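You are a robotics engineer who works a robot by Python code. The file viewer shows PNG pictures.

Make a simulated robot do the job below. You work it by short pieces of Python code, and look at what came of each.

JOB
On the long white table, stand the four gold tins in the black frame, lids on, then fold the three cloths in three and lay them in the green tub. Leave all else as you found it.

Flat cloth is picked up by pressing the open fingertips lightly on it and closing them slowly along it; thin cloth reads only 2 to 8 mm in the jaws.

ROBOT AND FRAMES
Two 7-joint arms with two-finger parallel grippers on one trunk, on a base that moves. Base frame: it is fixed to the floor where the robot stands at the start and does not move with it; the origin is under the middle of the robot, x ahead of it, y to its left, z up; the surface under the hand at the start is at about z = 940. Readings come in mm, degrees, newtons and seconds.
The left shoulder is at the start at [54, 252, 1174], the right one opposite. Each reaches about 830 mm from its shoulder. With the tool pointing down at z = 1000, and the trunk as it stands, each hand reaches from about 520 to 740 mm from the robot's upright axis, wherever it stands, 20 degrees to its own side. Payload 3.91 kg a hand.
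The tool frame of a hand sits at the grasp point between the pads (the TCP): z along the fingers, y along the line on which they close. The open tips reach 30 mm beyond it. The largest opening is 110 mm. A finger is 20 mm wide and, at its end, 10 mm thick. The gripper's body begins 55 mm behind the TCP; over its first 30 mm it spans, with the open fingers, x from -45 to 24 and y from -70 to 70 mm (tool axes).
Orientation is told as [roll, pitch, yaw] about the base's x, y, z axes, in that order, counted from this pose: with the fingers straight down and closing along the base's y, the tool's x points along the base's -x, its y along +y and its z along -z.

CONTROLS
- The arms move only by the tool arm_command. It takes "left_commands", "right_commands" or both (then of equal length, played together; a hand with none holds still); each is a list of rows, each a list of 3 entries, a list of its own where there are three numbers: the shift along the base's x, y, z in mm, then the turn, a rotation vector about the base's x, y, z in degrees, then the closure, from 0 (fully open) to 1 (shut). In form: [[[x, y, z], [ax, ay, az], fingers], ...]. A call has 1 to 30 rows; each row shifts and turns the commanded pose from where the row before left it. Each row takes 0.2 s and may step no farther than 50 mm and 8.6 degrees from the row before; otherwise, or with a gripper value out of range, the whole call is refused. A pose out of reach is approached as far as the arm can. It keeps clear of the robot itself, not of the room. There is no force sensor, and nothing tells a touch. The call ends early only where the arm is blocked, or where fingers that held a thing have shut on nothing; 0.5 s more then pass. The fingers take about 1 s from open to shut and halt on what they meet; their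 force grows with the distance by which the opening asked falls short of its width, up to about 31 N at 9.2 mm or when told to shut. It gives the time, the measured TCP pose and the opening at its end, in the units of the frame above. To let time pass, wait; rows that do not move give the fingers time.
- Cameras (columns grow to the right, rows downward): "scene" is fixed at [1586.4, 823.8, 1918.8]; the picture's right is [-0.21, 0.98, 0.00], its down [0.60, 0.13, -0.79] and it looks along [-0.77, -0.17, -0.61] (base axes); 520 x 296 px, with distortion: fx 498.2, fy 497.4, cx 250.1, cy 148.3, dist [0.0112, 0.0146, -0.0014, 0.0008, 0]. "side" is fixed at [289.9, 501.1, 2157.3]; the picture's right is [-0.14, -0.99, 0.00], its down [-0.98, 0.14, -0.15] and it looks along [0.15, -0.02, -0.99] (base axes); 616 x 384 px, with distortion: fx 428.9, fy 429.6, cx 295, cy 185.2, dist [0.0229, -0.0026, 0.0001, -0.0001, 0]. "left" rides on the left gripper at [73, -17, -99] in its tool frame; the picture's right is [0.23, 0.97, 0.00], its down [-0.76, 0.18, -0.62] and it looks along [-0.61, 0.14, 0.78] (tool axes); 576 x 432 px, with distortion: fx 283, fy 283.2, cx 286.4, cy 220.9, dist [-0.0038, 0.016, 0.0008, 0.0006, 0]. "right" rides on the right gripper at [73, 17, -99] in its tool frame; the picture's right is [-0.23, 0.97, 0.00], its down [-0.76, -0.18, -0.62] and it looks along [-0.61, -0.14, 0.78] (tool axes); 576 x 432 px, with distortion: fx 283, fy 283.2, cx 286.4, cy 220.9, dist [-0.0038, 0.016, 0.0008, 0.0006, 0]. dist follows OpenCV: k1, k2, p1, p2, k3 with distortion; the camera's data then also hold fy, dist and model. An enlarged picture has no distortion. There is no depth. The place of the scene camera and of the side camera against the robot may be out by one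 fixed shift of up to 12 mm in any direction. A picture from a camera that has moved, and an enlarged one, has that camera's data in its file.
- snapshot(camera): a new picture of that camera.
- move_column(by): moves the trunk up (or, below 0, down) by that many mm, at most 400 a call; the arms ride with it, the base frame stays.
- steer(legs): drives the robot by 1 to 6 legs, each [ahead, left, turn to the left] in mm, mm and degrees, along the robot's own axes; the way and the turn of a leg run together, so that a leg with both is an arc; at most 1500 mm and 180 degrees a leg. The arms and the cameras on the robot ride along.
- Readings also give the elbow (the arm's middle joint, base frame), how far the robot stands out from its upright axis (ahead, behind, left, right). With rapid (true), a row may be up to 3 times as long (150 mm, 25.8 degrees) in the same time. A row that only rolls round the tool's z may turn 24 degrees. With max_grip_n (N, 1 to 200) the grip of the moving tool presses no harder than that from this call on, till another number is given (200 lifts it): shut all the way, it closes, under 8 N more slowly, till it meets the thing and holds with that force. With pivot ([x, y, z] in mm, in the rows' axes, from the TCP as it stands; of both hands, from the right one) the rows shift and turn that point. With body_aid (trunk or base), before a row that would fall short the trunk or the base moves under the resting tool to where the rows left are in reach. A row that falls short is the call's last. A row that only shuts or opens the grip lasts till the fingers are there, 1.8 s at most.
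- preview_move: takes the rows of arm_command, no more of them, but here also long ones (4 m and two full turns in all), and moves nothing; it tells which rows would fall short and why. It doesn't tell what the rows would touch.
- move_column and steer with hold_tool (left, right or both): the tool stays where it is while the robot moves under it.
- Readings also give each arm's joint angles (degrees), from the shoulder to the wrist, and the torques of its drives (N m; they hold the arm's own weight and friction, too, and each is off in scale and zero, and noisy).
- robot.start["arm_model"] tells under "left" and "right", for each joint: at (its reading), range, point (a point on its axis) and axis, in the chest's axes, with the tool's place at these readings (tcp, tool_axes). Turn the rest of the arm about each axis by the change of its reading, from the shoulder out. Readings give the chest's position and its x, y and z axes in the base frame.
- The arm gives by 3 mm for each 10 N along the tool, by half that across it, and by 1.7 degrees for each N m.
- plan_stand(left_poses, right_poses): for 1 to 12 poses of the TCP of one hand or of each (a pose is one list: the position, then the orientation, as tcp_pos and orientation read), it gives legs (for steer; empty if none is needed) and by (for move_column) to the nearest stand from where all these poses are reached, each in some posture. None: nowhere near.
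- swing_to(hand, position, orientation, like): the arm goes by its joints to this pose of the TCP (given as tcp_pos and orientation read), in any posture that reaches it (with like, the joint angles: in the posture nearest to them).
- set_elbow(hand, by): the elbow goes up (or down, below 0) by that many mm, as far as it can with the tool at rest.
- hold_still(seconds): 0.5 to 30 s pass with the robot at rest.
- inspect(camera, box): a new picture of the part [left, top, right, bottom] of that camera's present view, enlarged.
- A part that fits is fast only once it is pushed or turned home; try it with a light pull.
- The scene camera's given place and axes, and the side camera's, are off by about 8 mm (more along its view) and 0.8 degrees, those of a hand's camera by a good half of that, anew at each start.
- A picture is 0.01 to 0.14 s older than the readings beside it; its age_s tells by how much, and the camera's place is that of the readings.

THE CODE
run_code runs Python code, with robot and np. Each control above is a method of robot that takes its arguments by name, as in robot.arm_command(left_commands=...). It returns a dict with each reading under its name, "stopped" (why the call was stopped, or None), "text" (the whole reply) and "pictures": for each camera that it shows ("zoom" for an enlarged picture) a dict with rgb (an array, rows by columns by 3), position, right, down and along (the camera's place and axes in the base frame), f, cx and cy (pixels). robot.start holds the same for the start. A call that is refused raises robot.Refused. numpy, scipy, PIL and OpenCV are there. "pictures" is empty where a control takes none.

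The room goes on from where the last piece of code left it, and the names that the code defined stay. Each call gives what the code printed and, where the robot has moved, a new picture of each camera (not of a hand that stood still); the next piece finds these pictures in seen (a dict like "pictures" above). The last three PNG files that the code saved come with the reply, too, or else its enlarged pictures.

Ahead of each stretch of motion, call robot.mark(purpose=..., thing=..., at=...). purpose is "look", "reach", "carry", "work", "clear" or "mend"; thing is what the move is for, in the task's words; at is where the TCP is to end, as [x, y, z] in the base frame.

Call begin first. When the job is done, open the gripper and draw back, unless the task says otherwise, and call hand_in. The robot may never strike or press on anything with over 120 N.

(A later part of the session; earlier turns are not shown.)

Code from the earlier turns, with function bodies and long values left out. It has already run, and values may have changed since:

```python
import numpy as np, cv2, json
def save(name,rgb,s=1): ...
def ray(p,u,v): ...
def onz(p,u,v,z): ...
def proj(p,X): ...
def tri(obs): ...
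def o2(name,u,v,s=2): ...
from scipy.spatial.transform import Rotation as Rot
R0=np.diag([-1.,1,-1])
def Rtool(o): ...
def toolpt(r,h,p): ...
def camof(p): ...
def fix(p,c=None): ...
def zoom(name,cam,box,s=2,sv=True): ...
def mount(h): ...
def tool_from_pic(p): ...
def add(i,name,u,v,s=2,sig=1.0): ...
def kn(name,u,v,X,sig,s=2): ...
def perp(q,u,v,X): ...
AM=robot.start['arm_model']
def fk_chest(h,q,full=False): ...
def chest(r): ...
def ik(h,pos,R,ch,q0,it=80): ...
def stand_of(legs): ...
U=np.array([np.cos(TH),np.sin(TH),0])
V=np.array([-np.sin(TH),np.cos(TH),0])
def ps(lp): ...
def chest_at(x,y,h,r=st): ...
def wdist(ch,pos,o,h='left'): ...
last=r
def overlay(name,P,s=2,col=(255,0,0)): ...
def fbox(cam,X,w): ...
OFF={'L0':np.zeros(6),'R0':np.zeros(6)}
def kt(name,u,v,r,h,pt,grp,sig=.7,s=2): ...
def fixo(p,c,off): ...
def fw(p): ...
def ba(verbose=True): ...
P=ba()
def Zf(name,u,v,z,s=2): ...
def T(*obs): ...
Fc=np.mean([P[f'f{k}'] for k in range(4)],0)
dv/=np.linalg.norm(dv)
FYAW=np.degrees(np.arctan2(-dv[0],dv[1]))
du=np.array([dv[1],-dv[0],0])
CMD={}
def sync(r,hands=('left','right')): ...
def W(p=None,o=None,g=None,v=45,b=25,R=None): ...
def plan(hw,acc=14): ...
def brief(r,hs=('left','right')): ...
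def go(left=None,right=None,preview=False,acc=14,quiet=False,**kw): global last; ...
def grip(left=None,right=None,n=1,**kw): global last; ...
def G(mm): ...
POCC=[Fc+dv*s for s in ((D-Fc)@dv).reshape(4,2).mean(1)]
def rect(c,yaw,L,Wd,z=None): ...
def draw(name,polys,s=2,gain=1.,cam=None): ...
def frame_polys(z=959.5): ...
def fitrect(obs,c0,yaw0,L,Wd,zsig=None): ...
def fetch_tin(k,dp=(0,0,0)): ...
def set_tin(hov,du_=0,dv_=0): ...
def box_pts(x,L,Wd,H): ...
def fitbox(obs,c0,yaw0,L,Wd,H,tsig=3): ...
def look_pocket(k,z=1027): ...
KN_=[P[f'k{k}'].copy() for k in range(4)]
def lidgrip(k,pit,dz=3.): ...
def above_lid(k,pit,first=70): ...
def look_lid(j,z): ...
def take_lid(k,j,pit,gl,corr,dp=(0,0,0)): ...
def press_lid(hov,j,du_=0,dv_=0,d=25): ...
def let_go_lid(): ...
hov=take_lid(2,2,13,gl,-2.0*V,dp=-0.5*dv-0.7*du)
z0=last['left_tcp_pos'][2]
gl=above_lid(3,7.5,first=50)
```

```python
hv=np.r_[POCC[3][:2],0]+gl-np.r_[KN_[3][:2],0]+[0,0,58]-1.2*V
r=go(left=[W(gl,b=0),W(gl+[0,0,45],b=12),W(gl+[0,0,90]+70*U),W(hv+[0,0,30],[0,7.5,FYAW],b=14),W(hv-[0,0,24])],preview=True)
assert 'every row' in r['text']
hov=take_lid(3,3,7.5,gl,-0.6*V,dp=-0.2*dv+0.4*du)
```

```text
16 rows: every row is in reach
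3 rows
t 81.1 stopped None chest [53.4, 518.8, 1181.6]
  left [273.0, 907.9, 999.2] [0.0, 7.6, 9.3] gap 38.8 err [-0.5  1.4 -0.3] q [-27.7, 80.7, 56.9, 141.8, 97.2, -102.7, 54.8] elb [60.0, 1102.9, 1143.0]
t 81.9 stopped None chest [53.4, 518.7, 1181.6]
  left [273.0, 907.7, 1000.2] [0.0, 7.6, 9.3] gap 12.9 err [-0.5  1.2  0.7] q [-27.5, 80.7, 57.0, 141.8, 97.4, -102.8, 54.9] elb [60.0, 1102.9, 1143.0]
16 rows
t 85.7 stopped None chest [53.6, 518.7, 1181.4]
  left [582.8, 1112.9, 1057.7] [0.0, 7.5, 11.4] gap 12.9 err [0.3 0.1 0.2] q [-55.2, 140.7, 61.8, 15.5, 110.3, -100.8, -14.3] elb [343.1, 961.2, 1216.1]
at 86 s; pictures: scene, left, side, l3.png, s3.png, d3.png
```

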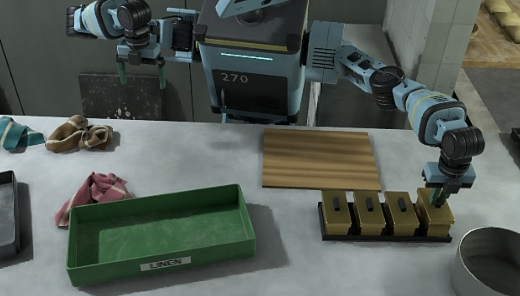

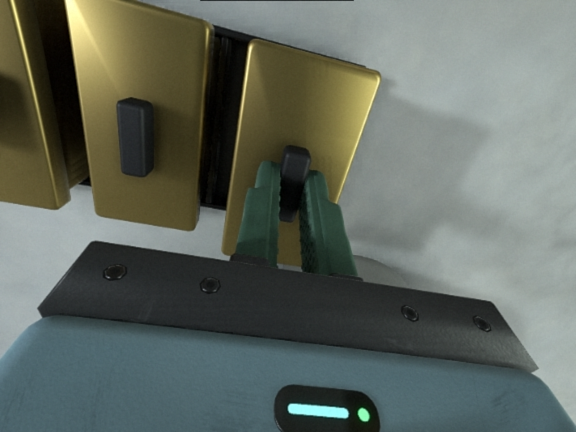

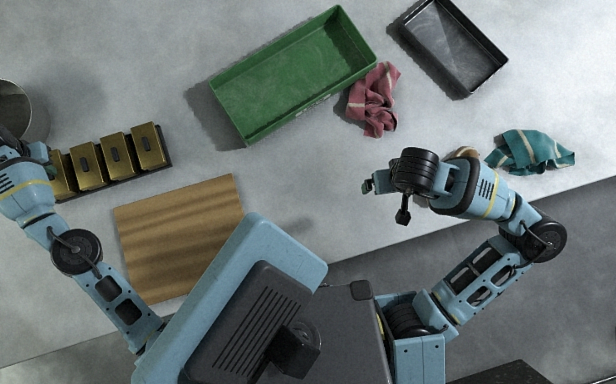

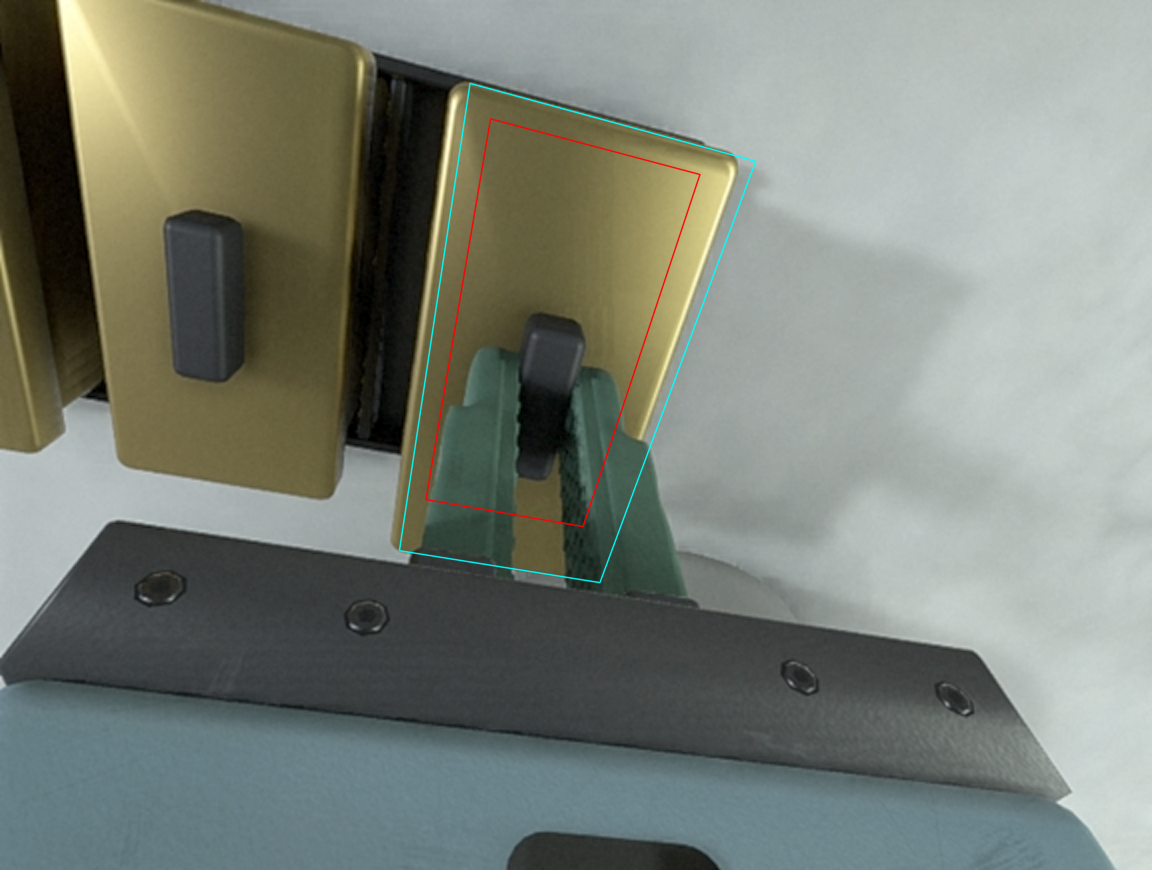

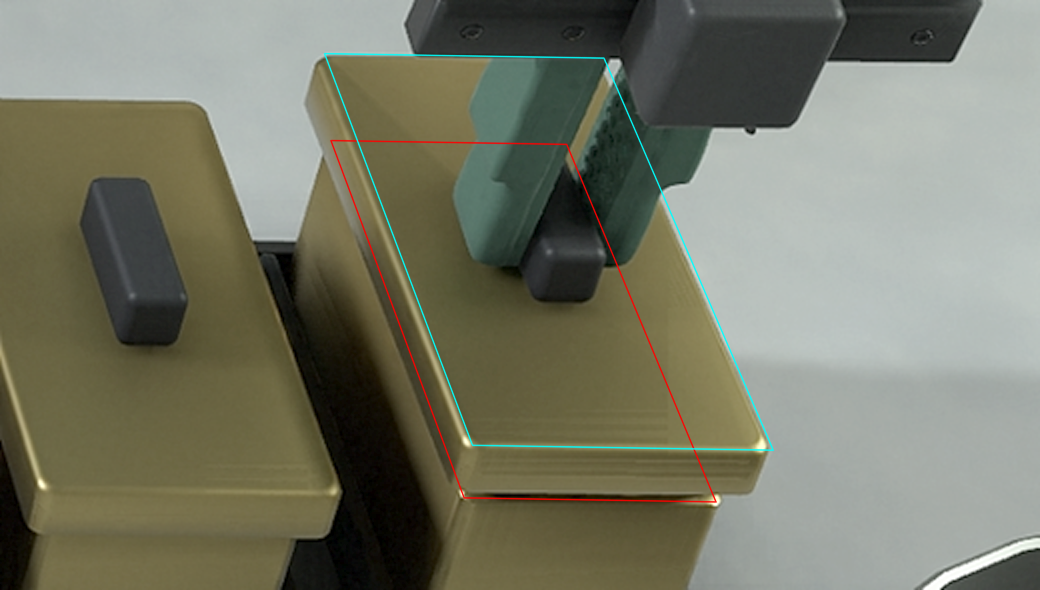

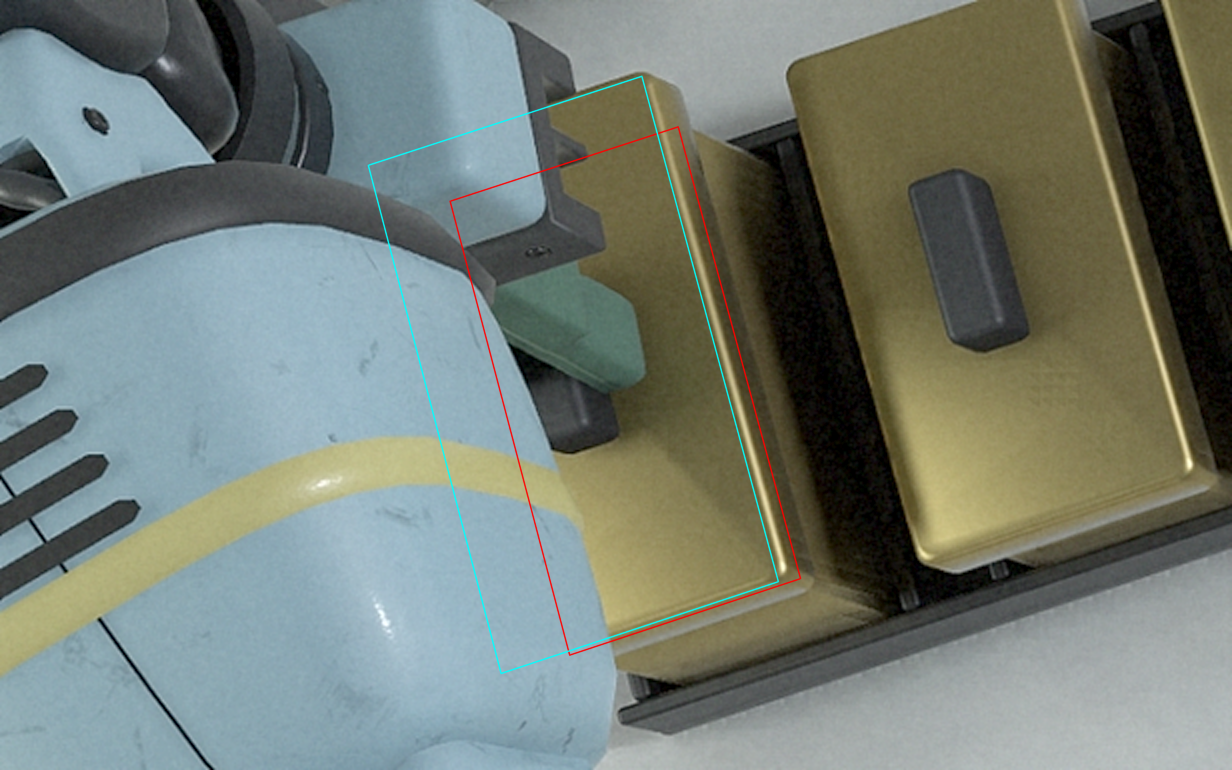

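```python
z0=last['left_tcp_pos'][2]
press_lid(hov,3,-0.2,1.1,d=24)
print('down',z0-last['left_tcp_pos'][2])
assert z0-last['left_tcp_pos'][2]>16
let_go_lid()
zoom('s4','scene',fbox('scene',Fc+[0,0,40],150))
p=zoom('r2','right',[0,20,300,260]);p['grp']='R0'
zoom('sc_cl','scene',[0,100,160,235])
```

```text
4 rows
t 86.8 stopped None chest [52.2, 517.6, 1181.7]
  left [580.7, 1114.3, 1040.7] [0.1, 7.5, 11.5] gap 12.9 err [-1.4  0.5  7.2] q [-56.0, 138.5, 62.0, 19.7, 110.5, -98.4, -12.3] elb [336.0, 971.1, 1210.9]
[7.8, 2.45, 3.23, 0.06, 0.75, 0.15, 0.05]
down 17.0
t 88.0 stopped None chest [53.3, 518.6, 1181.4]
  left [581.7, 1114.5, 1040.7] [0.0, 7.5, 11.4] gap 36.0 err [-0.4  0.7  0.5] q [-55.7, 138.4, 62.0, 20.0, 110.5, -98.5, -12.2] elb [336.1, 972.0, 1212.0]
at 88 s; pictures: scene, left, side, s4.png, r2.png, sc_cl.png
```

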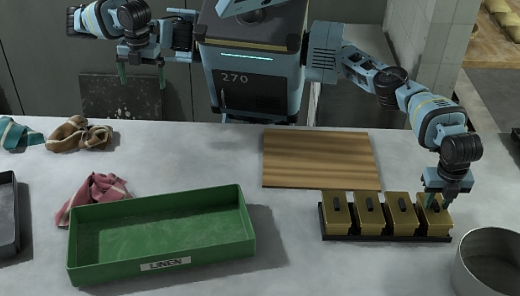

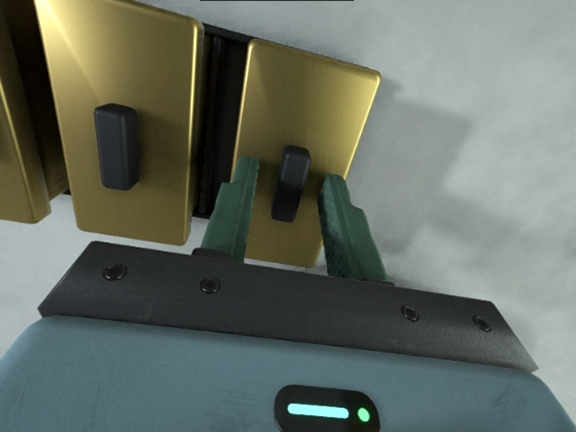

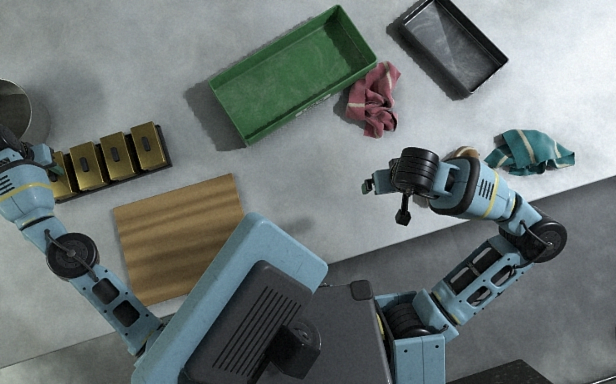

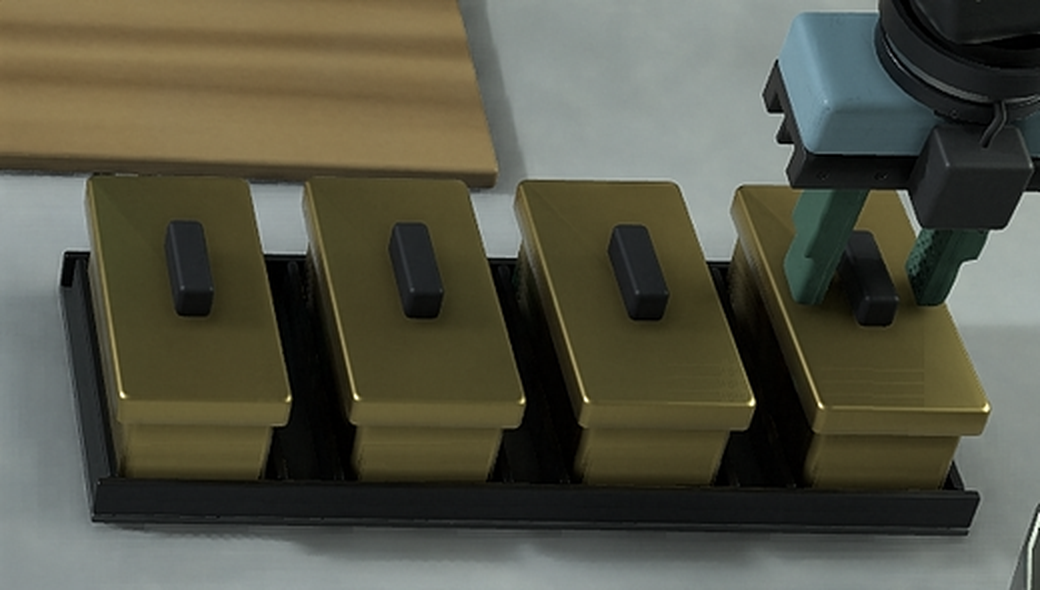

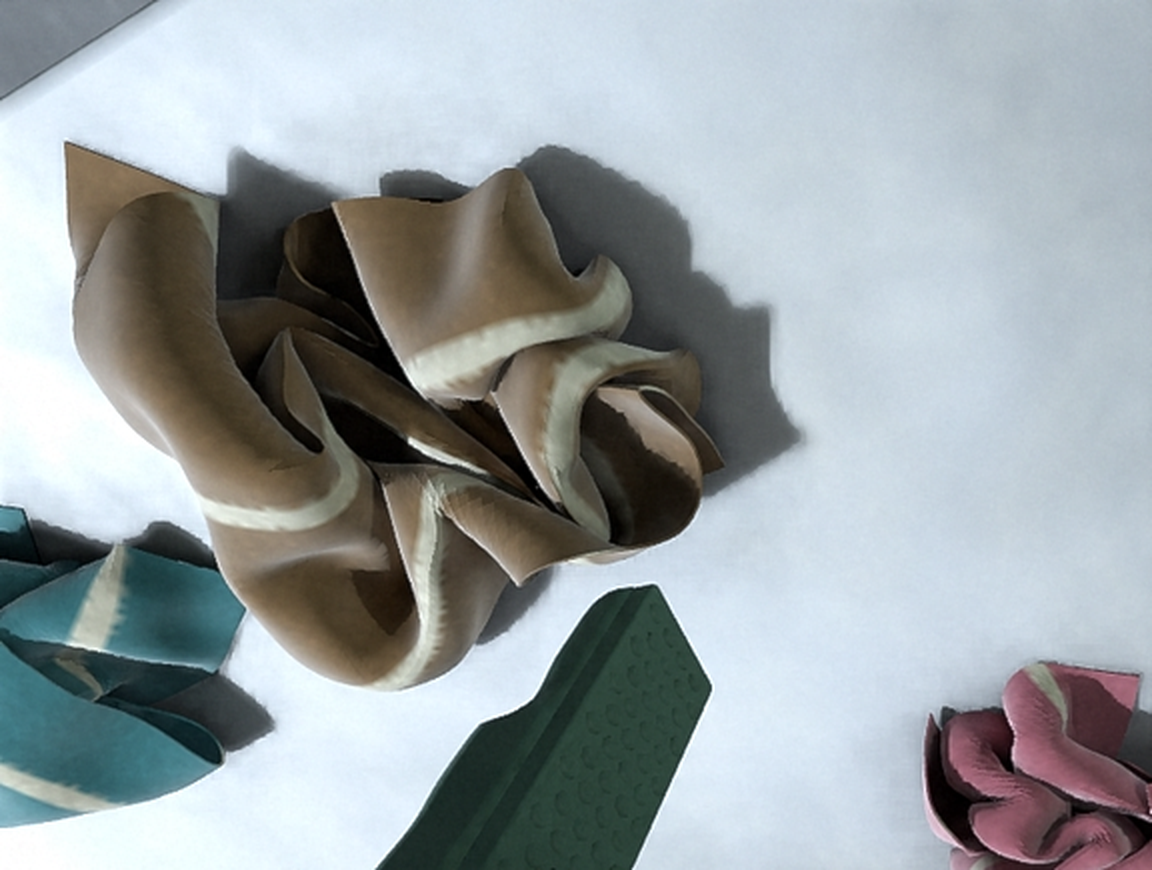

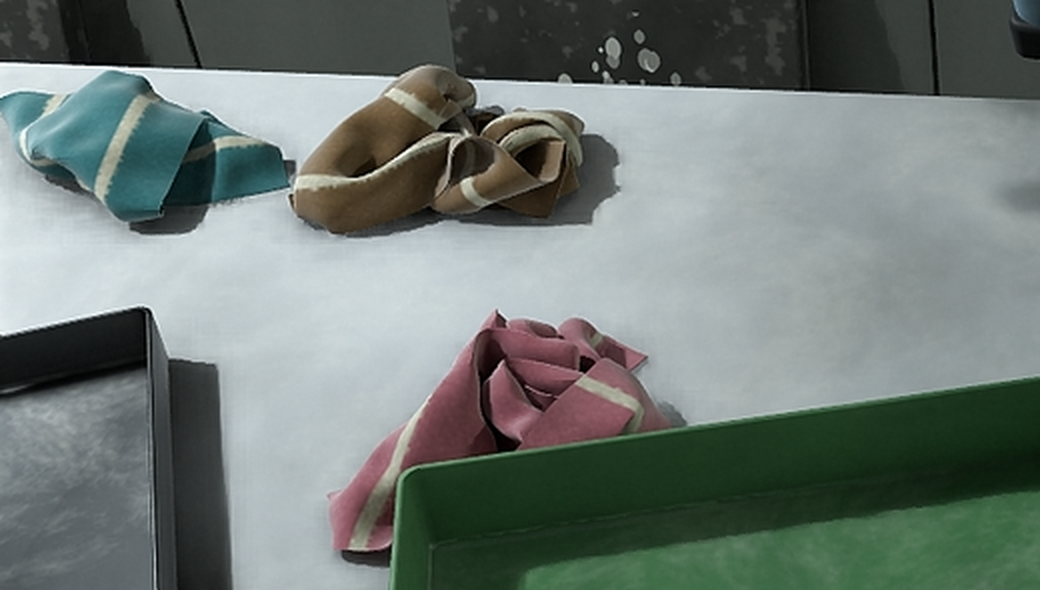

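```python
zoom('sd_pink','side',[322,55,425,145])
zoom('sc_pink','scene',[45,165,135,232])
zoom('sd_teal','side',[480,115,583,185])
```

```text
at 88 s; pictures: sd_pink.png, sc_pink.png, sd_teal.png
```

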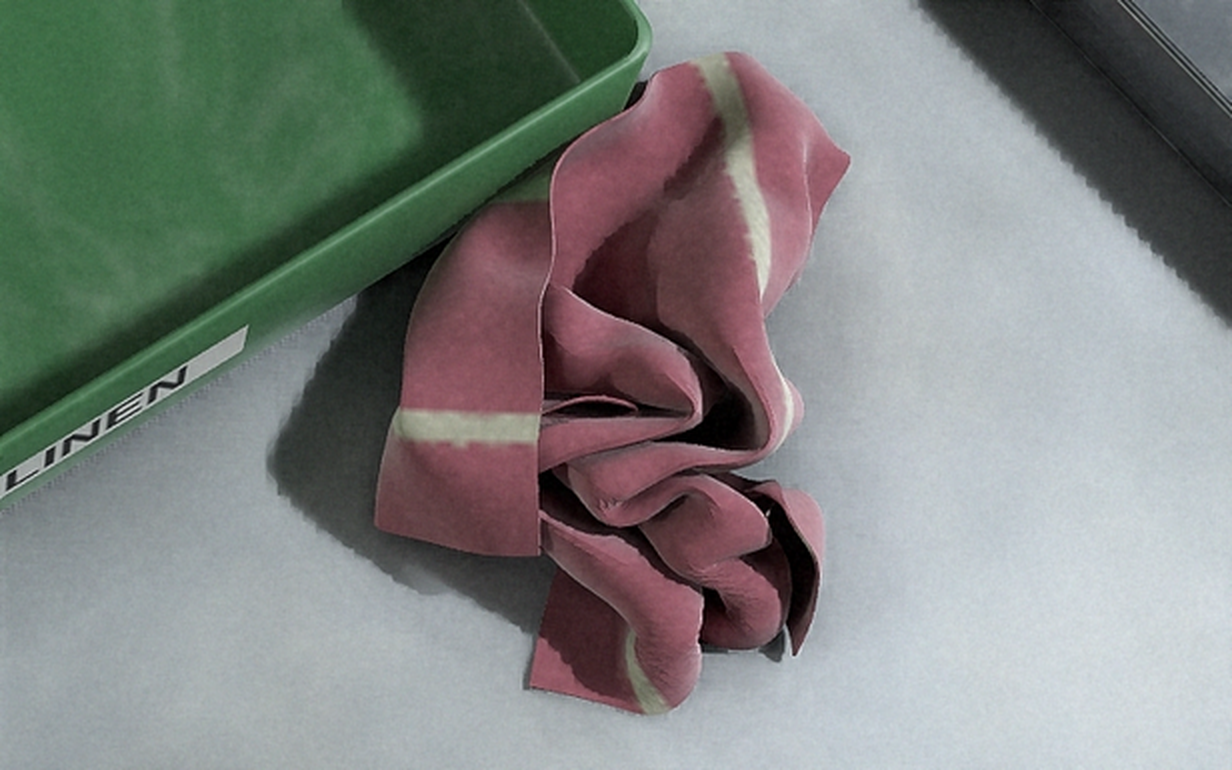

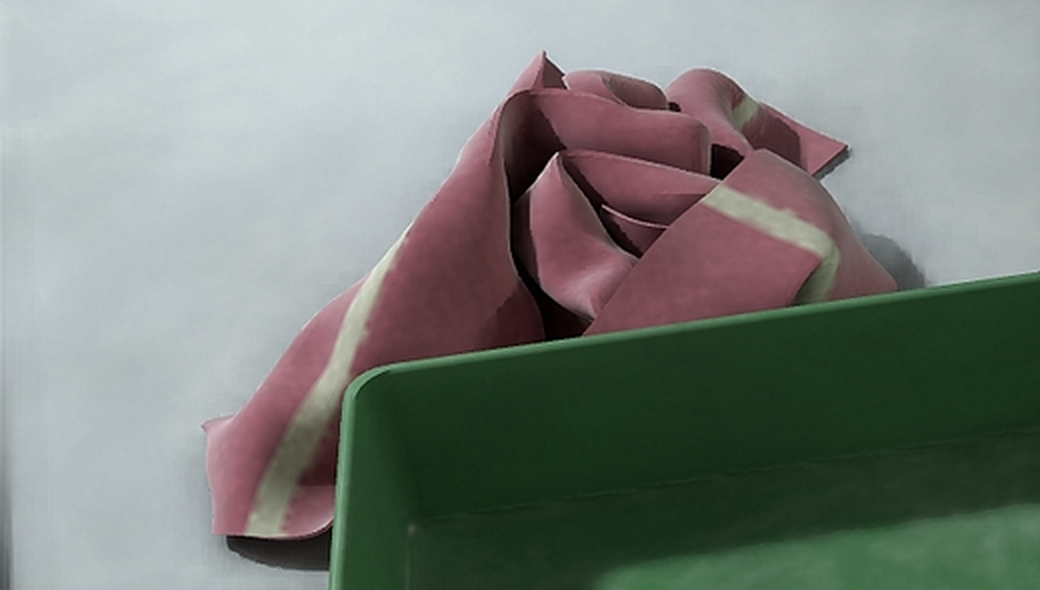

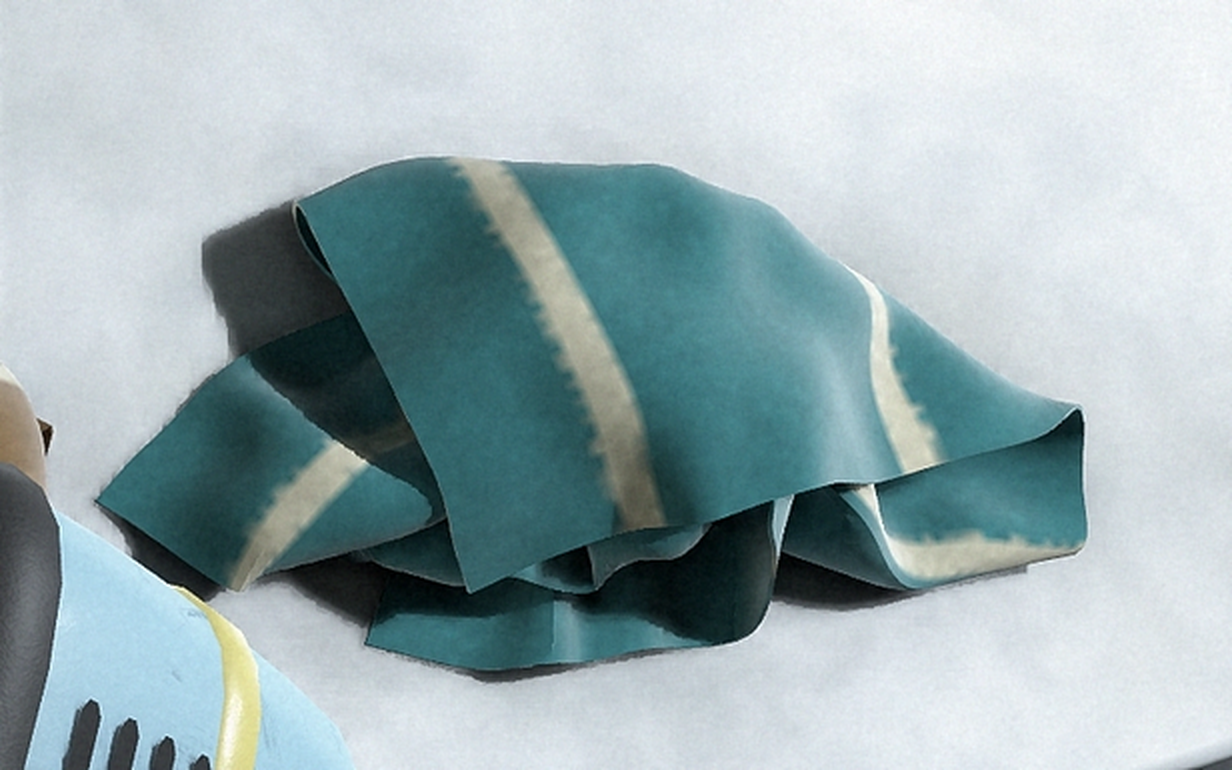

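```python
p=zoom('r_pink','right',[240,190,360,280]);p['grp']='R0'
zoom('sc_brown','scene',[38,108,125,160])
zoom('sc_teal','scene',[0,108,87,160])
```

```text
at 88 s; pictures: r_pink.png, sc_brown.png, sc_teal.png
```

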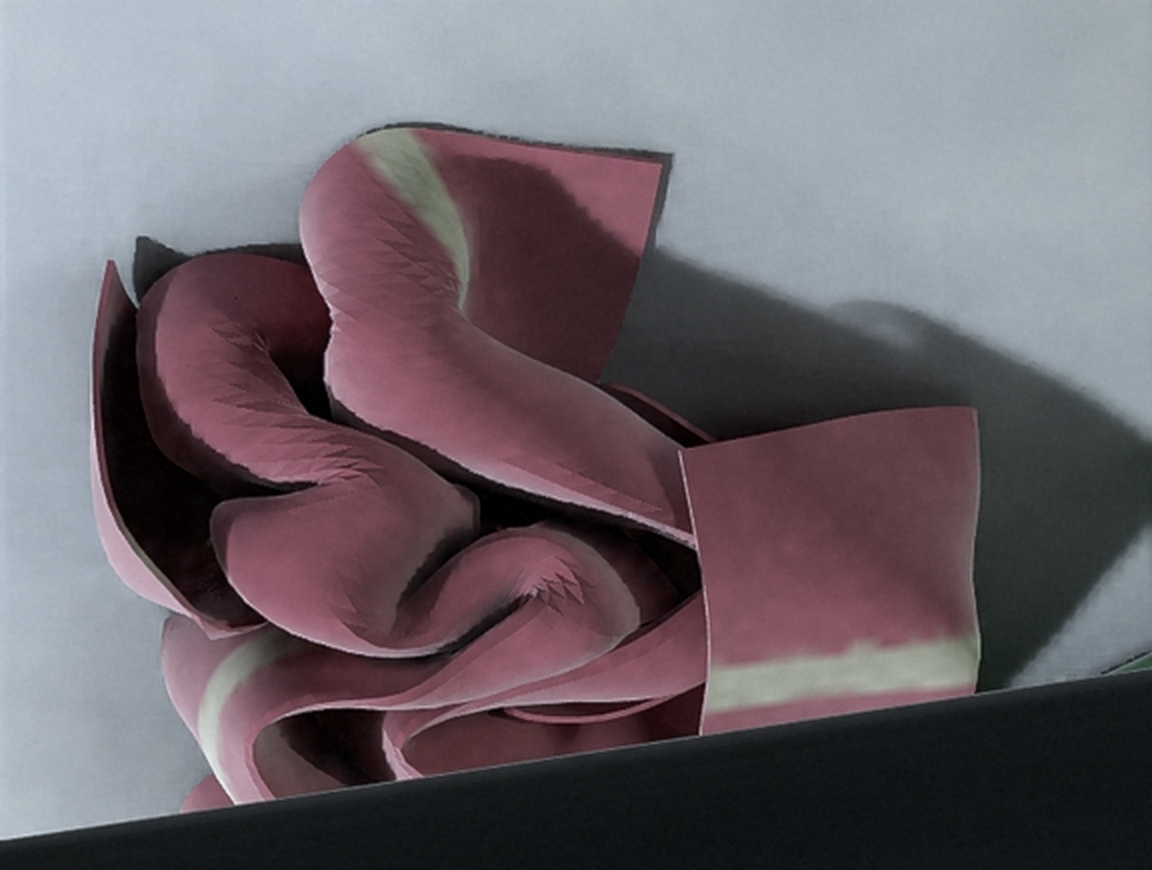

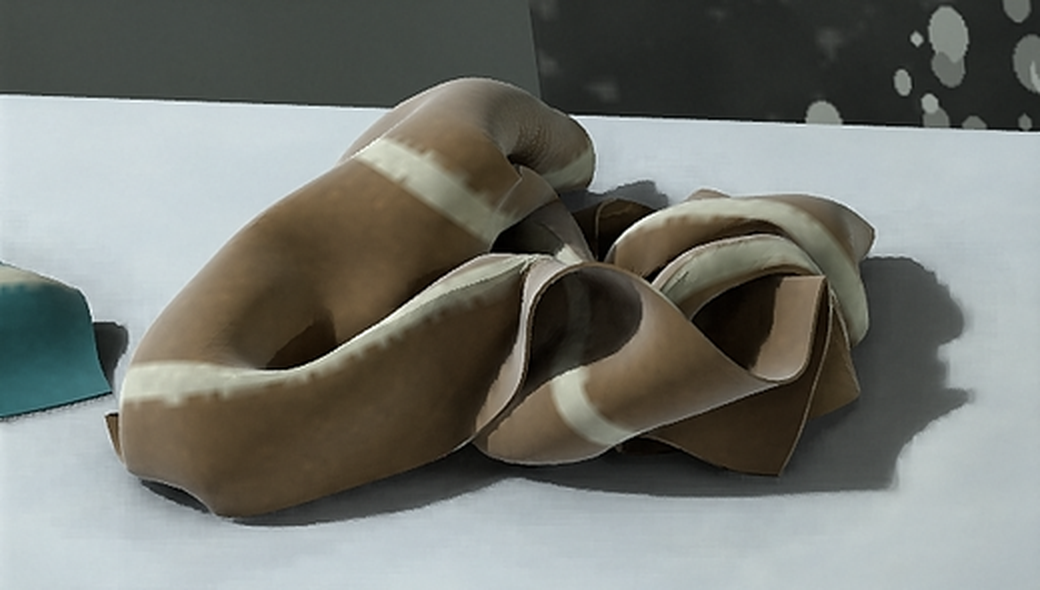

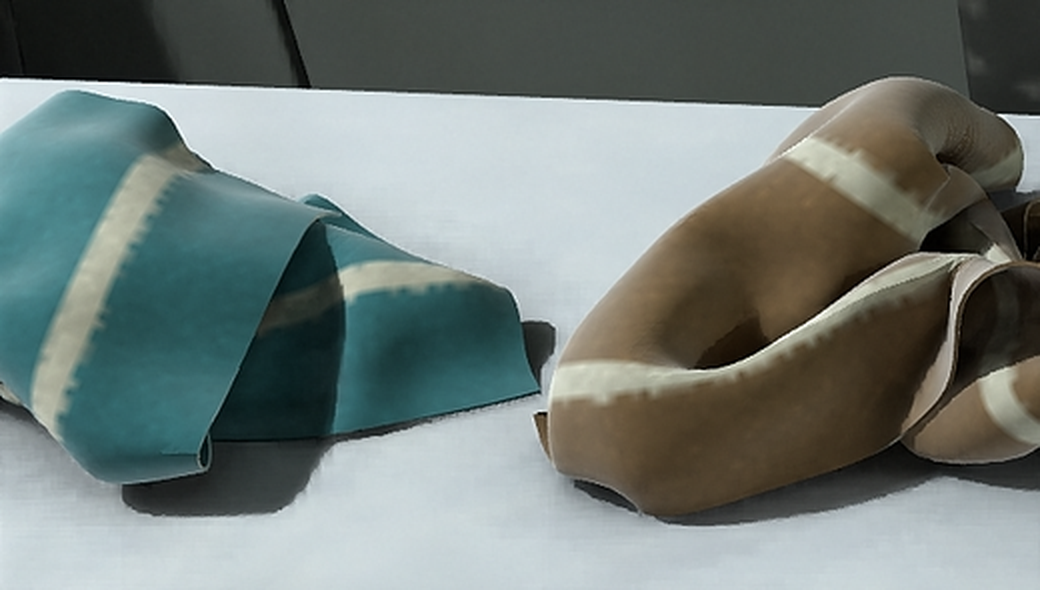

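```python
def uv(X): X=np.array(X);return np.array([X@U,X@V,X[2]])
def xy(u,v,z): return U*u+V*v+np.array([0,0,z])
def TT(n,*o):
    X,e=T(*o);print(n,X,'uv',uv(X),e);return X
for e in [(0,808),(580,632),(725,582),(1230,440)]: print('edge',uv(Zf('sd_all',*e,937,s=2.2)))
pA=TT('A',('sd_pink',531,686),('sc_pink',848,146),('r_pink',661,164))
pB=TT('B',('sd_pink',541,555),('sc_pink',757,150),('r_pink',681,450))
pC=TT('C',('sd_pink',850,155),('sc_pink',203,426))
pD=TT('D',('sd_pink',795,657),('sc_pink',543,51),('r_pink',110,261))
TT('B s1',('sd_pink',540,430),('sc_pink',712,194),('r_pink',707,690))
TT('B s1 fold',('sd_pink',397,425),('sc_pink',835,252),('r_pink',978,660))
TT('B fold',('sd_pink',376,525),('r_pink',975,409))
TT('C s3',('sd_pink',712,56),('sc_pink',265,535))
TT('C kink',('sd_pink',745,56),('sc_pink',216,533))
TT('A s',('sd_pink',660,712),('r_pink',390,130))
print('teal')
TT('top corner',('sd_teal',470,592),('r0_cl',386,508))
TT('left corner',('sd_teal',96,501),('sc_teal',541,392),('r0_cl',603,530))
TT('low corner',('sd_teal',366,644),('r0_cl',428,464))
TT('top s1',('sd_teal',643,528),('r0_cl',297,565))
TT('fold end',('sd_teal',1081,408),('r0_cl',84,636))
TT('left s1',('sd_teal',235,590),('r0_cl',514,495))
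print('brown')
TT('c0',('sd_rf',387,602),('r0_cl',595,141),('r2',66,142))
TT('c2',('sd_rf',131,529),('r0_cl',821,192),('r2',333,204))
TT('c3',('sc_brown',781,474),('r2',724,467))
TT('c4',('sc_brown',106,414),('sd_rf',421,33))
for k in range(4): print('tub',uv(P[f'tub{k}']))
for k in range(4): print('board',uv(P[f'b{k}']))
print('tray',uv(Zf('sd_cl',715,193,990)),uv(Zf('sd_cl',882,48,990)))
```

```text
edge [ 310.3 1286.7  937. ]
edge [297.6 549.9 937. ]
edge [301.4 356.3 937. ]
edge [ 276.1 -328.5  937. ]
A [588.3 246.9 938. ] uv [621.5 144.3 938. ] [1.9, 0.6, 2.2]
B [626.1 240.  966.2] uv [657.6 131.1 966.2] [1.6, 4.9, 4.6]
C [761.4 106.6 945.4] uv [768.4 -23.2 945.4] [0.3, 0.3]
D [583.3 151.9 952. ] uv [600.6  51.4 952. ] [6.0, 15.1, 10.1]
B s1 [664.1 238.9 981.7] uv [694.9 123.6 981.7] [1.9, 0.7, 2.1]
B s1 fold [674.4 284.2 974.9] uv [712.6 166.5 974.9] [1.7, 0.9, 1.9]
B fold [653.9 290.9 934.6] uv [693.6 176.5 934.6] [1.9, 1.9]
C s3 [802.1 149.9 948.9] uv [815.9  12.6 948.9] [0.9, 0.9]
C kink [802.6 135.6 946.4] uv [813.9  -1.5 946.4] [1.1, 1.1]
A s [576.2 204.  930.5] uv [602.3 104.  930.5] [2.4, 2.4]
teal
top corner [ 428.3 -170.5  954.7] uv [ 393.5 -240.3  954.7] [1.5, 1.5]
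left corner [466.9 -88.  938.1] uv [ 445.4 -165.4  938.1] [0.5, 0.1, 0.4]
low corner [ 420.3 -152.   936. ] uv [ 388.7 -220.6  936. ] [0.3, 0.3]
top s1 [ 436.5 -207.9  974.5] uv [ 395.2 -278.5  974.5] [1.0, 1.0]
fold end [ 454.  -336.1  962. ] uv [ 390.9 -407.8  962. ] [0.9, 0.9]
left s1 [ 437.9 -115.9  946.6] uv [ 412.1 -188.   946.6] [0.3, 0.3]
brown
c0 [320.8 -36.1 934.6] uv [310.1 -89.6 934.6] [1.4, 1.0, 1.8]
c2 [352.3  39.6 946.2] uv [354.  -20.4 946.2] [1.0, 0.7, 1.4]
c3 [459.8 115.8 937.8] uv [472.7  36.6 937.8] [0.9, 0.9]
c4 [488.4 -75.2 948.8] uv [ 468.7 -156.4  948.8] [0.2, 0.2]
tub [ 806.5   51.3 1008.2]
tub [ 693.8  475.  1007.5]
tub [ 885.7  527.2 1005.4]
tub [ 998.5  103.9 1010.6]
board [342.5 545.4 948.9]
board [344.9 894.7 948.8]
board [632.  891.5 949.2]
board [628.2 543.6 948.2]
tray [ 638.4 -178.8  990. ] [ 697.  -315.9  990. ]
at 88 s; pictures: none, as the robot has not moved
```

```python
TT('D',('sd_pink',795,657),('r_pink',110,261))
def ori(yaw=0,fwd=0,side=0,base=9.7):
    # tool down, turned by yaw; then tipped forward (fingers toward +u) and sideways (fingers toward +v)
    Rz=lambda a:Rot.from_euler('z',a,degrees=True).as_matrix()
    return Rz(base)@Rot.from_euler('x',side,degrees=True).as_matrix()@Rot.from_euler('y',-fwd,degrees=True).as_matrix()@Rz(yaw)@R0
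def eul(R): return Rot.from_matrix(R@R0.T).as_euler('xyz',degrees=True)
def ikm(h,pos,R,ch,q0,it=150):
    # IK with a pull toward mid-range in the null space
    cp,cR=ch;Xt=cR.T@(np.array(pos)-cp);Rt=cR.T@R
    q=np.array(q0,float);rg=np.array(AM[h]['range']);mid=rg.mean(1);half=(rg[:,1]-rg[:,0])/2
    for k in range(it):
        X,Rc,pts,axs=fk_chest(h,q,True)
        e=np.r_[Xt-X,200*Rot.from_matrix(Rt@Rc.T).as_rotvec()]
        J=np.vstack([np.cross(axs,X-pts).T,200*axs.T]);Ji=J.T@np.linalg.inv(J@J.T+200*np.eye(6))
        dq=np.degrees(Ji@e)
        if k<it-15: n=np.linalg.svd(J)[2][-1];dq+=n*(n@(-8*((q-mid)/half)**7))
        dq*=min(1,10/max(np.abs(dq).max(),1e-6));q=np.clip(q+dq,rg[:,0]+1,rg[:,1]-1)
    return q,np.linalg.norm(e),cp+cR@pts[3]
bs=xy(120,270,0);chb=chest_at(bs[0],bs[1],9.7)
q0=[140,40,-90,100,115,-100,0]
for nm,u,v,z,fw_,sd in [('near',450,135,970,0,0),('mid',560,135,1050,0,0),('far',690,135,970,0,0),('hang',650,135,1260,0,0),('hang',650,135,1260,40,0),('tub',800,100,1000,15,0),('tub',890,100,1000,30,0),('tub',800,100,1130,15,0)]:
    for h,s in(('left',1),('right',-1)):
        q,e,el=ikm(h,xy(u,270+s*v,z),ori(-90*s,fw_,sd*s),chb,q0);print(nm,h,q.round(),round(e,1),uv(el).round())
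for nm,p,R in [('C',(775,-15,967),ori(45)),('C',(775,-15,967),ori(90)),('hangC',(600,220,1400),ori(90,0,70)),('hangC',(600,220,1400),ori(90,0,0)),('hangC',(600,220,1400),ori(90,0,45))]:
    q,e,el=ikm('right',xy(*p),R,chb,q0);print(nm,q.round(),round(e,1),uv(el).round())
```

```text
D [588.8 154.2 934.1] uv [606.3  52.8 934.1] [1.2, 1.2]
near left [119.  40. -99. 136.  89. -83.   6.] 0.0 [ 451.  711. 1197.]
near right [119.  39. -99. 136.  89. -83.   6.] 0.0 [ 451. -171. 1197.]
mid left [128.  36. -96. 113. 102. -88. -15.] 0.0 [ 453.  695. 1245.]
mid right [128.  36. -96. 112. 102. -88. -15.] 0.0 [ 453. -154. 1246.]
far left [116.  26. -97.  81.  93. -85. -35.] 0.0 [ 490.  638. 1185.]
far right [116.  25. -97.  80.  93. -85. -35.] 0.0 [ 489.  -98. 1185.]
hang left [ 148.   21.  -98.   70.  119. -105.  -40.] 0.0 [ 443.  613. 1355.]
hang right [ 148.   21.  -98.   69.  119. -105.  -40.] 0.0 [ 442.  -72. 1355.]
hang left [142.  34. -85. 105.  81. -92. -20.] 0.0 [ 430.  684. 1318.]
hang right [142.  34. -84. 105.  81. -92. -20.] 0.0 [ 430. -144. 1318.]
tub left [114.  12. -90.  56.  80. -80. -45.] 0.0 [ 509.  561. 1179.]
tub right [114.  12. -90.  55.  80. -80. -45.] 0.0 [ 508.  -20. 1179.]
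tub left [110.  -1. -82.  27.  67. -65. -59.] 0.0 [ 509.  486. 1163.]
tub right [110.  -2. -82.  25.  67. -64. -60.] 0.0 [ 507.   58. 1163.]
tub left [127.   9. -92.  48.  91. -88. -51.] 0.0 [ 500.  541. 1255.]
tub right [127.   8. -91.  47.  90. -88. -51.] 0.0 [ 500.    1. 1255.]
C [113.  28. -93.  53.  92. -87. -21.] 0.0 [ 483. -114. 1171.]
C [113.  28. -93.  53.  92. -87. -66.] 0.0 [ 483. -114. 1171.]
hangC [115.  22. -35.  84. 113. -80. -16.] 0.0 [ 489.  -94. 1211.]
hangC [ 164.   -3. -112.   35.  140. -114.  -49.] 22.0 [ 393.   63. 1424.]
hangC [135.  21. -56.  69. 121. -95. -21.] 0.0 [ 465.  -79. 1311.]
at 88 s; pictures: none, as the robot has not moved
```

```python
here=CMD['left'][0].copy()
robot.mark(purpose='clear',thing='lid',at=[440,860,1170])
go(left=[W(here+[0,0,35]-5*du,v=25,b=10),W(here+[0,0,85]-60*du,b=30),W([440,860,1170],[0,0,0],G(45))])
def drive(u,v,hd):
    global last
    x,y,h=last['robot x, y, heading'];d=xy(u,v,0)[:2]-[x,y];t=hd-h;a=np.radians(h+t/2)
    k=1/np.sinc(np.radians(t)/2/np.pi)
    leg=[k*(d[0]*np.cos(a)+d[1]*np.sin(a)),k*(-d[0]*np.sin(a)+d[1]*np.cos(a)),t]
    last=robot.steer(legs=[[float(z) for z in leg]]);sync(last);print(leg,last['robot x, y, heading'],last['stopped']);brief(last)
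robot.mark(purpose='reach',thing='cloths',at=[440,640,1170])
drive(100,240,9.7)
```

```text
11 rows
t 90.7 stopped None chest [53.4, 518.6, 1181.1]
  left [439.7, 860.9, 1170.4] [0.3, -0.1, 0.1] gap 45.1 err [-0.3  0.9  0.4] q [-20.8, 118.1, 65.8, 108.8, 114.8, -100.0, 44.6] elb [206.0, 1050.8, 1295.1]
[np.float64(20.852495197361417), np.float64(-265.8425977643927), 9.6] [59.1, 254.7, 9.8] None
t 93.8 stopped None chest [95.5, 260.4, 1181.1]
  left [418.7, 663.0, 1170.0] [0.2, 0.0, 9.8] gap 45.1 err [0. 0. 0.] q [-20.9, 118.1, 65.8, 108.7, 114.8, -100.0, 44.5] elb [157.1, 810.1, 1295.1]
  right [482.0, 54.4, 1190.3] [-0.3, -0.2, 9.8] gap 109.9 err [0. 0. 0.] q [139.6, 57.3, -83.1, 116.8, -63.0, 108.8, -115.2] elb [379.9, -215.0, 1268.0]
at 94 s; pictures: scene, right, left, side
```

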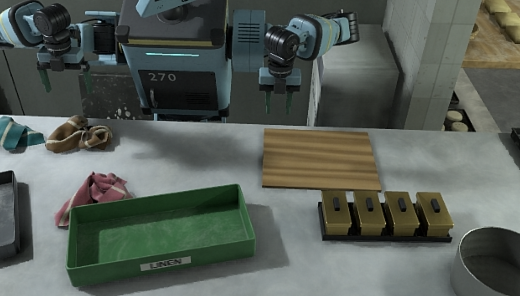

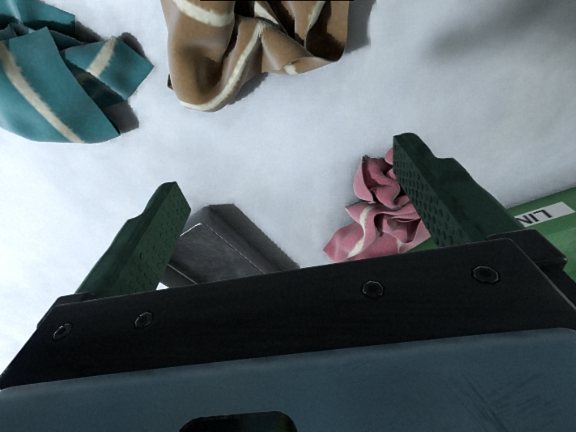

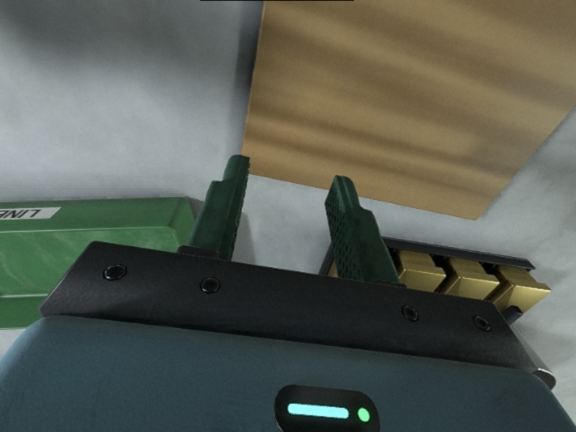

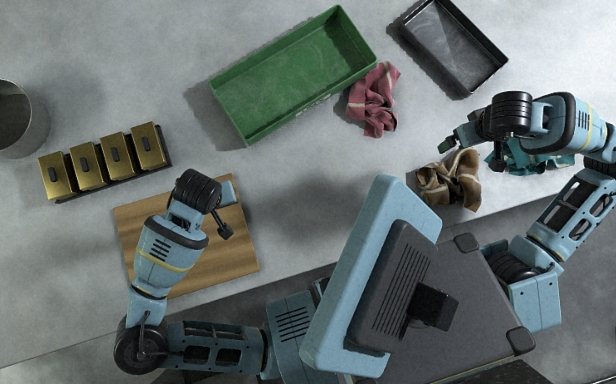

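```python
p=zoom('r_pink2','right',[310,140,450,275]);p['grp']='R0'
ch=chest(last)
def simswing(h,q1):
    qa=np.array(last[h+'_joint angles'])
    for t in np.linspace(0,1,7):
        X,R,pts,ax=fk_chest(h,qa+t*(np.array(q1)-qa),True);print('  ',uv(ch[0]+ch[1]@X).round(),uv(ch[0]+ch[1]@pts[3]).round())
qL,e,_=ikm('left',xy(560,430,1170),ori(-90),ch,q0);print(qL,e);simswing('left',qL)
qR,e,_=ikm('right',xy(740,-40,1110),ori(20),ch,q0);print(qR,e);simswing('right',qR)
```

```text
[141.8  40.4 -95.2 102.2 114.3 -98.6 -27.4] 1.8709100461853953e-13
   [ 524.  583. 1170.] [ 291.  773. 1295.]
   [ 492.  678. 1170.] [ 209.  809. 1267.]
   [ 479.  705. 1131.] [ 182.  825. 1197.]
   [ 506.  658. 1097.] [ 222.  818. 1135.]
   [ 542.  564. 1102.] [ 303.  789. 1128.]
   [ 557.  473. 1133.] [ 377.  743. 1190.]
   [ 560.  430. 1170.] [ 397.  686. 1302.]
[ 129.7   28.2 -100.2   53.8  103.2  -96.9    5.1] 3.528075885677551e-13
   [ 484.  -28. 1190.] [ 338. -275. 1269.]
   [ 505.  107. 1246.] [ 361. -257. 1271.]
   [ 600.  162. 1357.] [ 383. -237. 1272.]
   [ 753.  112. 1401.] [ 403. -215. 1271.]
   [ 860.   15. 1319.] [ 421. -192. 1268.]
   [ 845.  -45. 1183.] [ 438. -168. 1263.]
   [ 740.  -40. 1110.] [ 452. -143. 1257.]
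at 94 s; pictures: r_pink2.png
```

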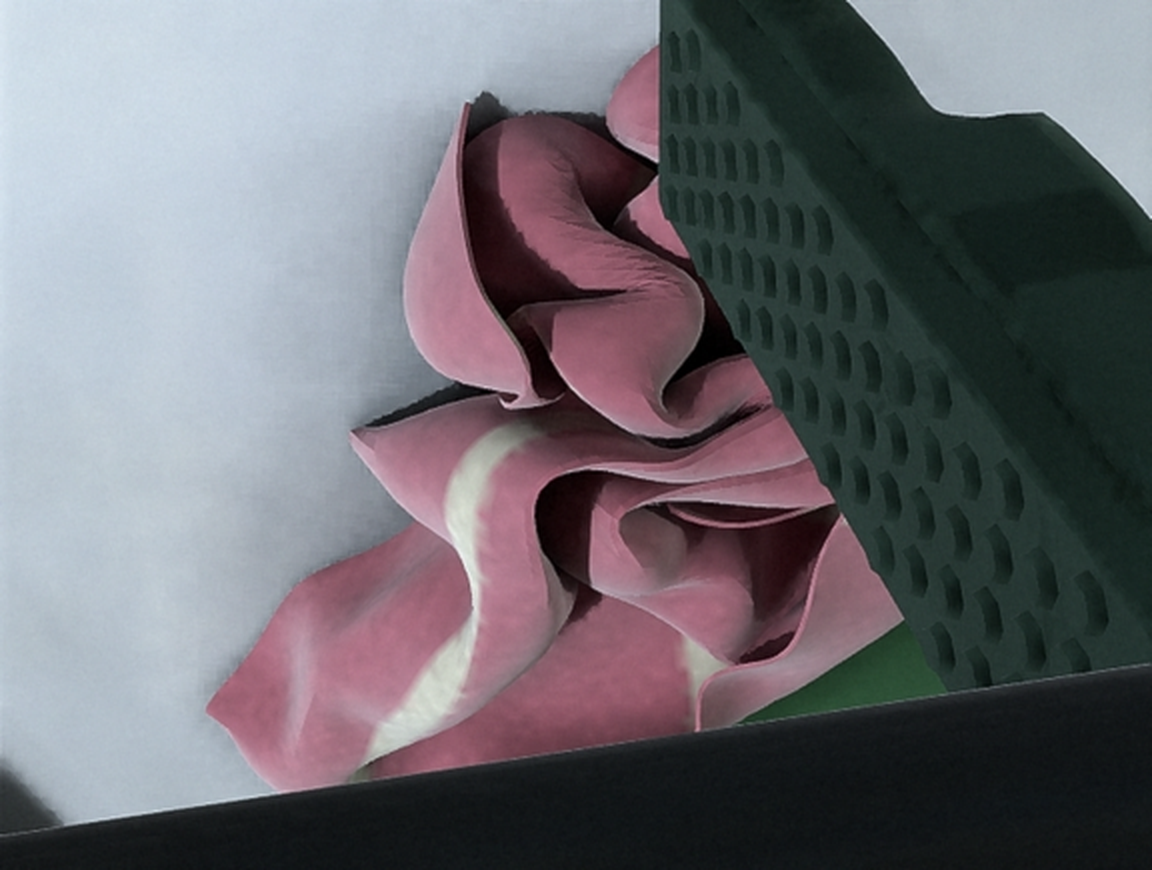

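```python
MUV=np.stack([U,V,[0,0,1]],1)
def frame_uv(z,x):
    z=np.array(z,float);z/=np.linalg.norm(z);x=np.array(x,float);x-=z*(x@z);x/=np.linalg.norm(x)
    return MUV@np.stack([x,np.cross(z,x),z],1)
oR=-OFF['R0'][3:]
RB=frame_uv([0.24,0.52,-0.82],[-0.9,0.17,-0.25])
edgeB=xy(671,129,972)
pre=edgeB-RB[:,2]*(30+75)+oR
qR,e,_=ikm('right',pre,RB,ch,q0);print(qR,e,eul(RB));simswing('right',qR)
def swing(h,p,R,q):
    global last
    last=robot.swing_to(hand=h,position=[float(a) for a in p],orientation=eul(R).tolist(),like=[float(a) for a in q]);sync(last,[h]);brief(last,[h])
robot.mark(purpose='reach',thing='pink cloth',at=pre.tolist())
swing('right',pre,RB,qR)
p=zoom('ra','right',[140,40,440,265]);p['grp']='R0'
```

```text
[108.4  50.4 -77.2 103.3  97.2 -65.6  56.1] 1.905325392142538e-13 [ 33.3 -11.4   1.7]
   [ 484.  -28. 1190.] [ 338. -275. 1269.]
   [ 458.   90. 1217.] [ 351. -271. 1254.]
   [ 482.  155. 1304.] [ 362. -267. 1238.]
   [ 580.  154. 1358.] [ 372. -263. 1221.]
   [ 689.  118. 1308.] [ 380. -258. 1202.]
   [ 721.   86. 1175.] [ 386. -254. 1182.]
   [ 644.   72. 1057.] [ 391. -249. 1161.]
t 99.4 stopped None chest [96.0, 259.1, 1181.5]
  right [623.9, 178.5, 1057.0] [33.3, -11.6, 1.8] gap 109.9 err [0. 0. 0.] q [104.9, 49.8, -72.6, 103.3, 95.2, -67.9, 56.2] elb [428.0, -178.8, 1148.9]
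at 99 s; pictures: scene, right, side, ra.png
```

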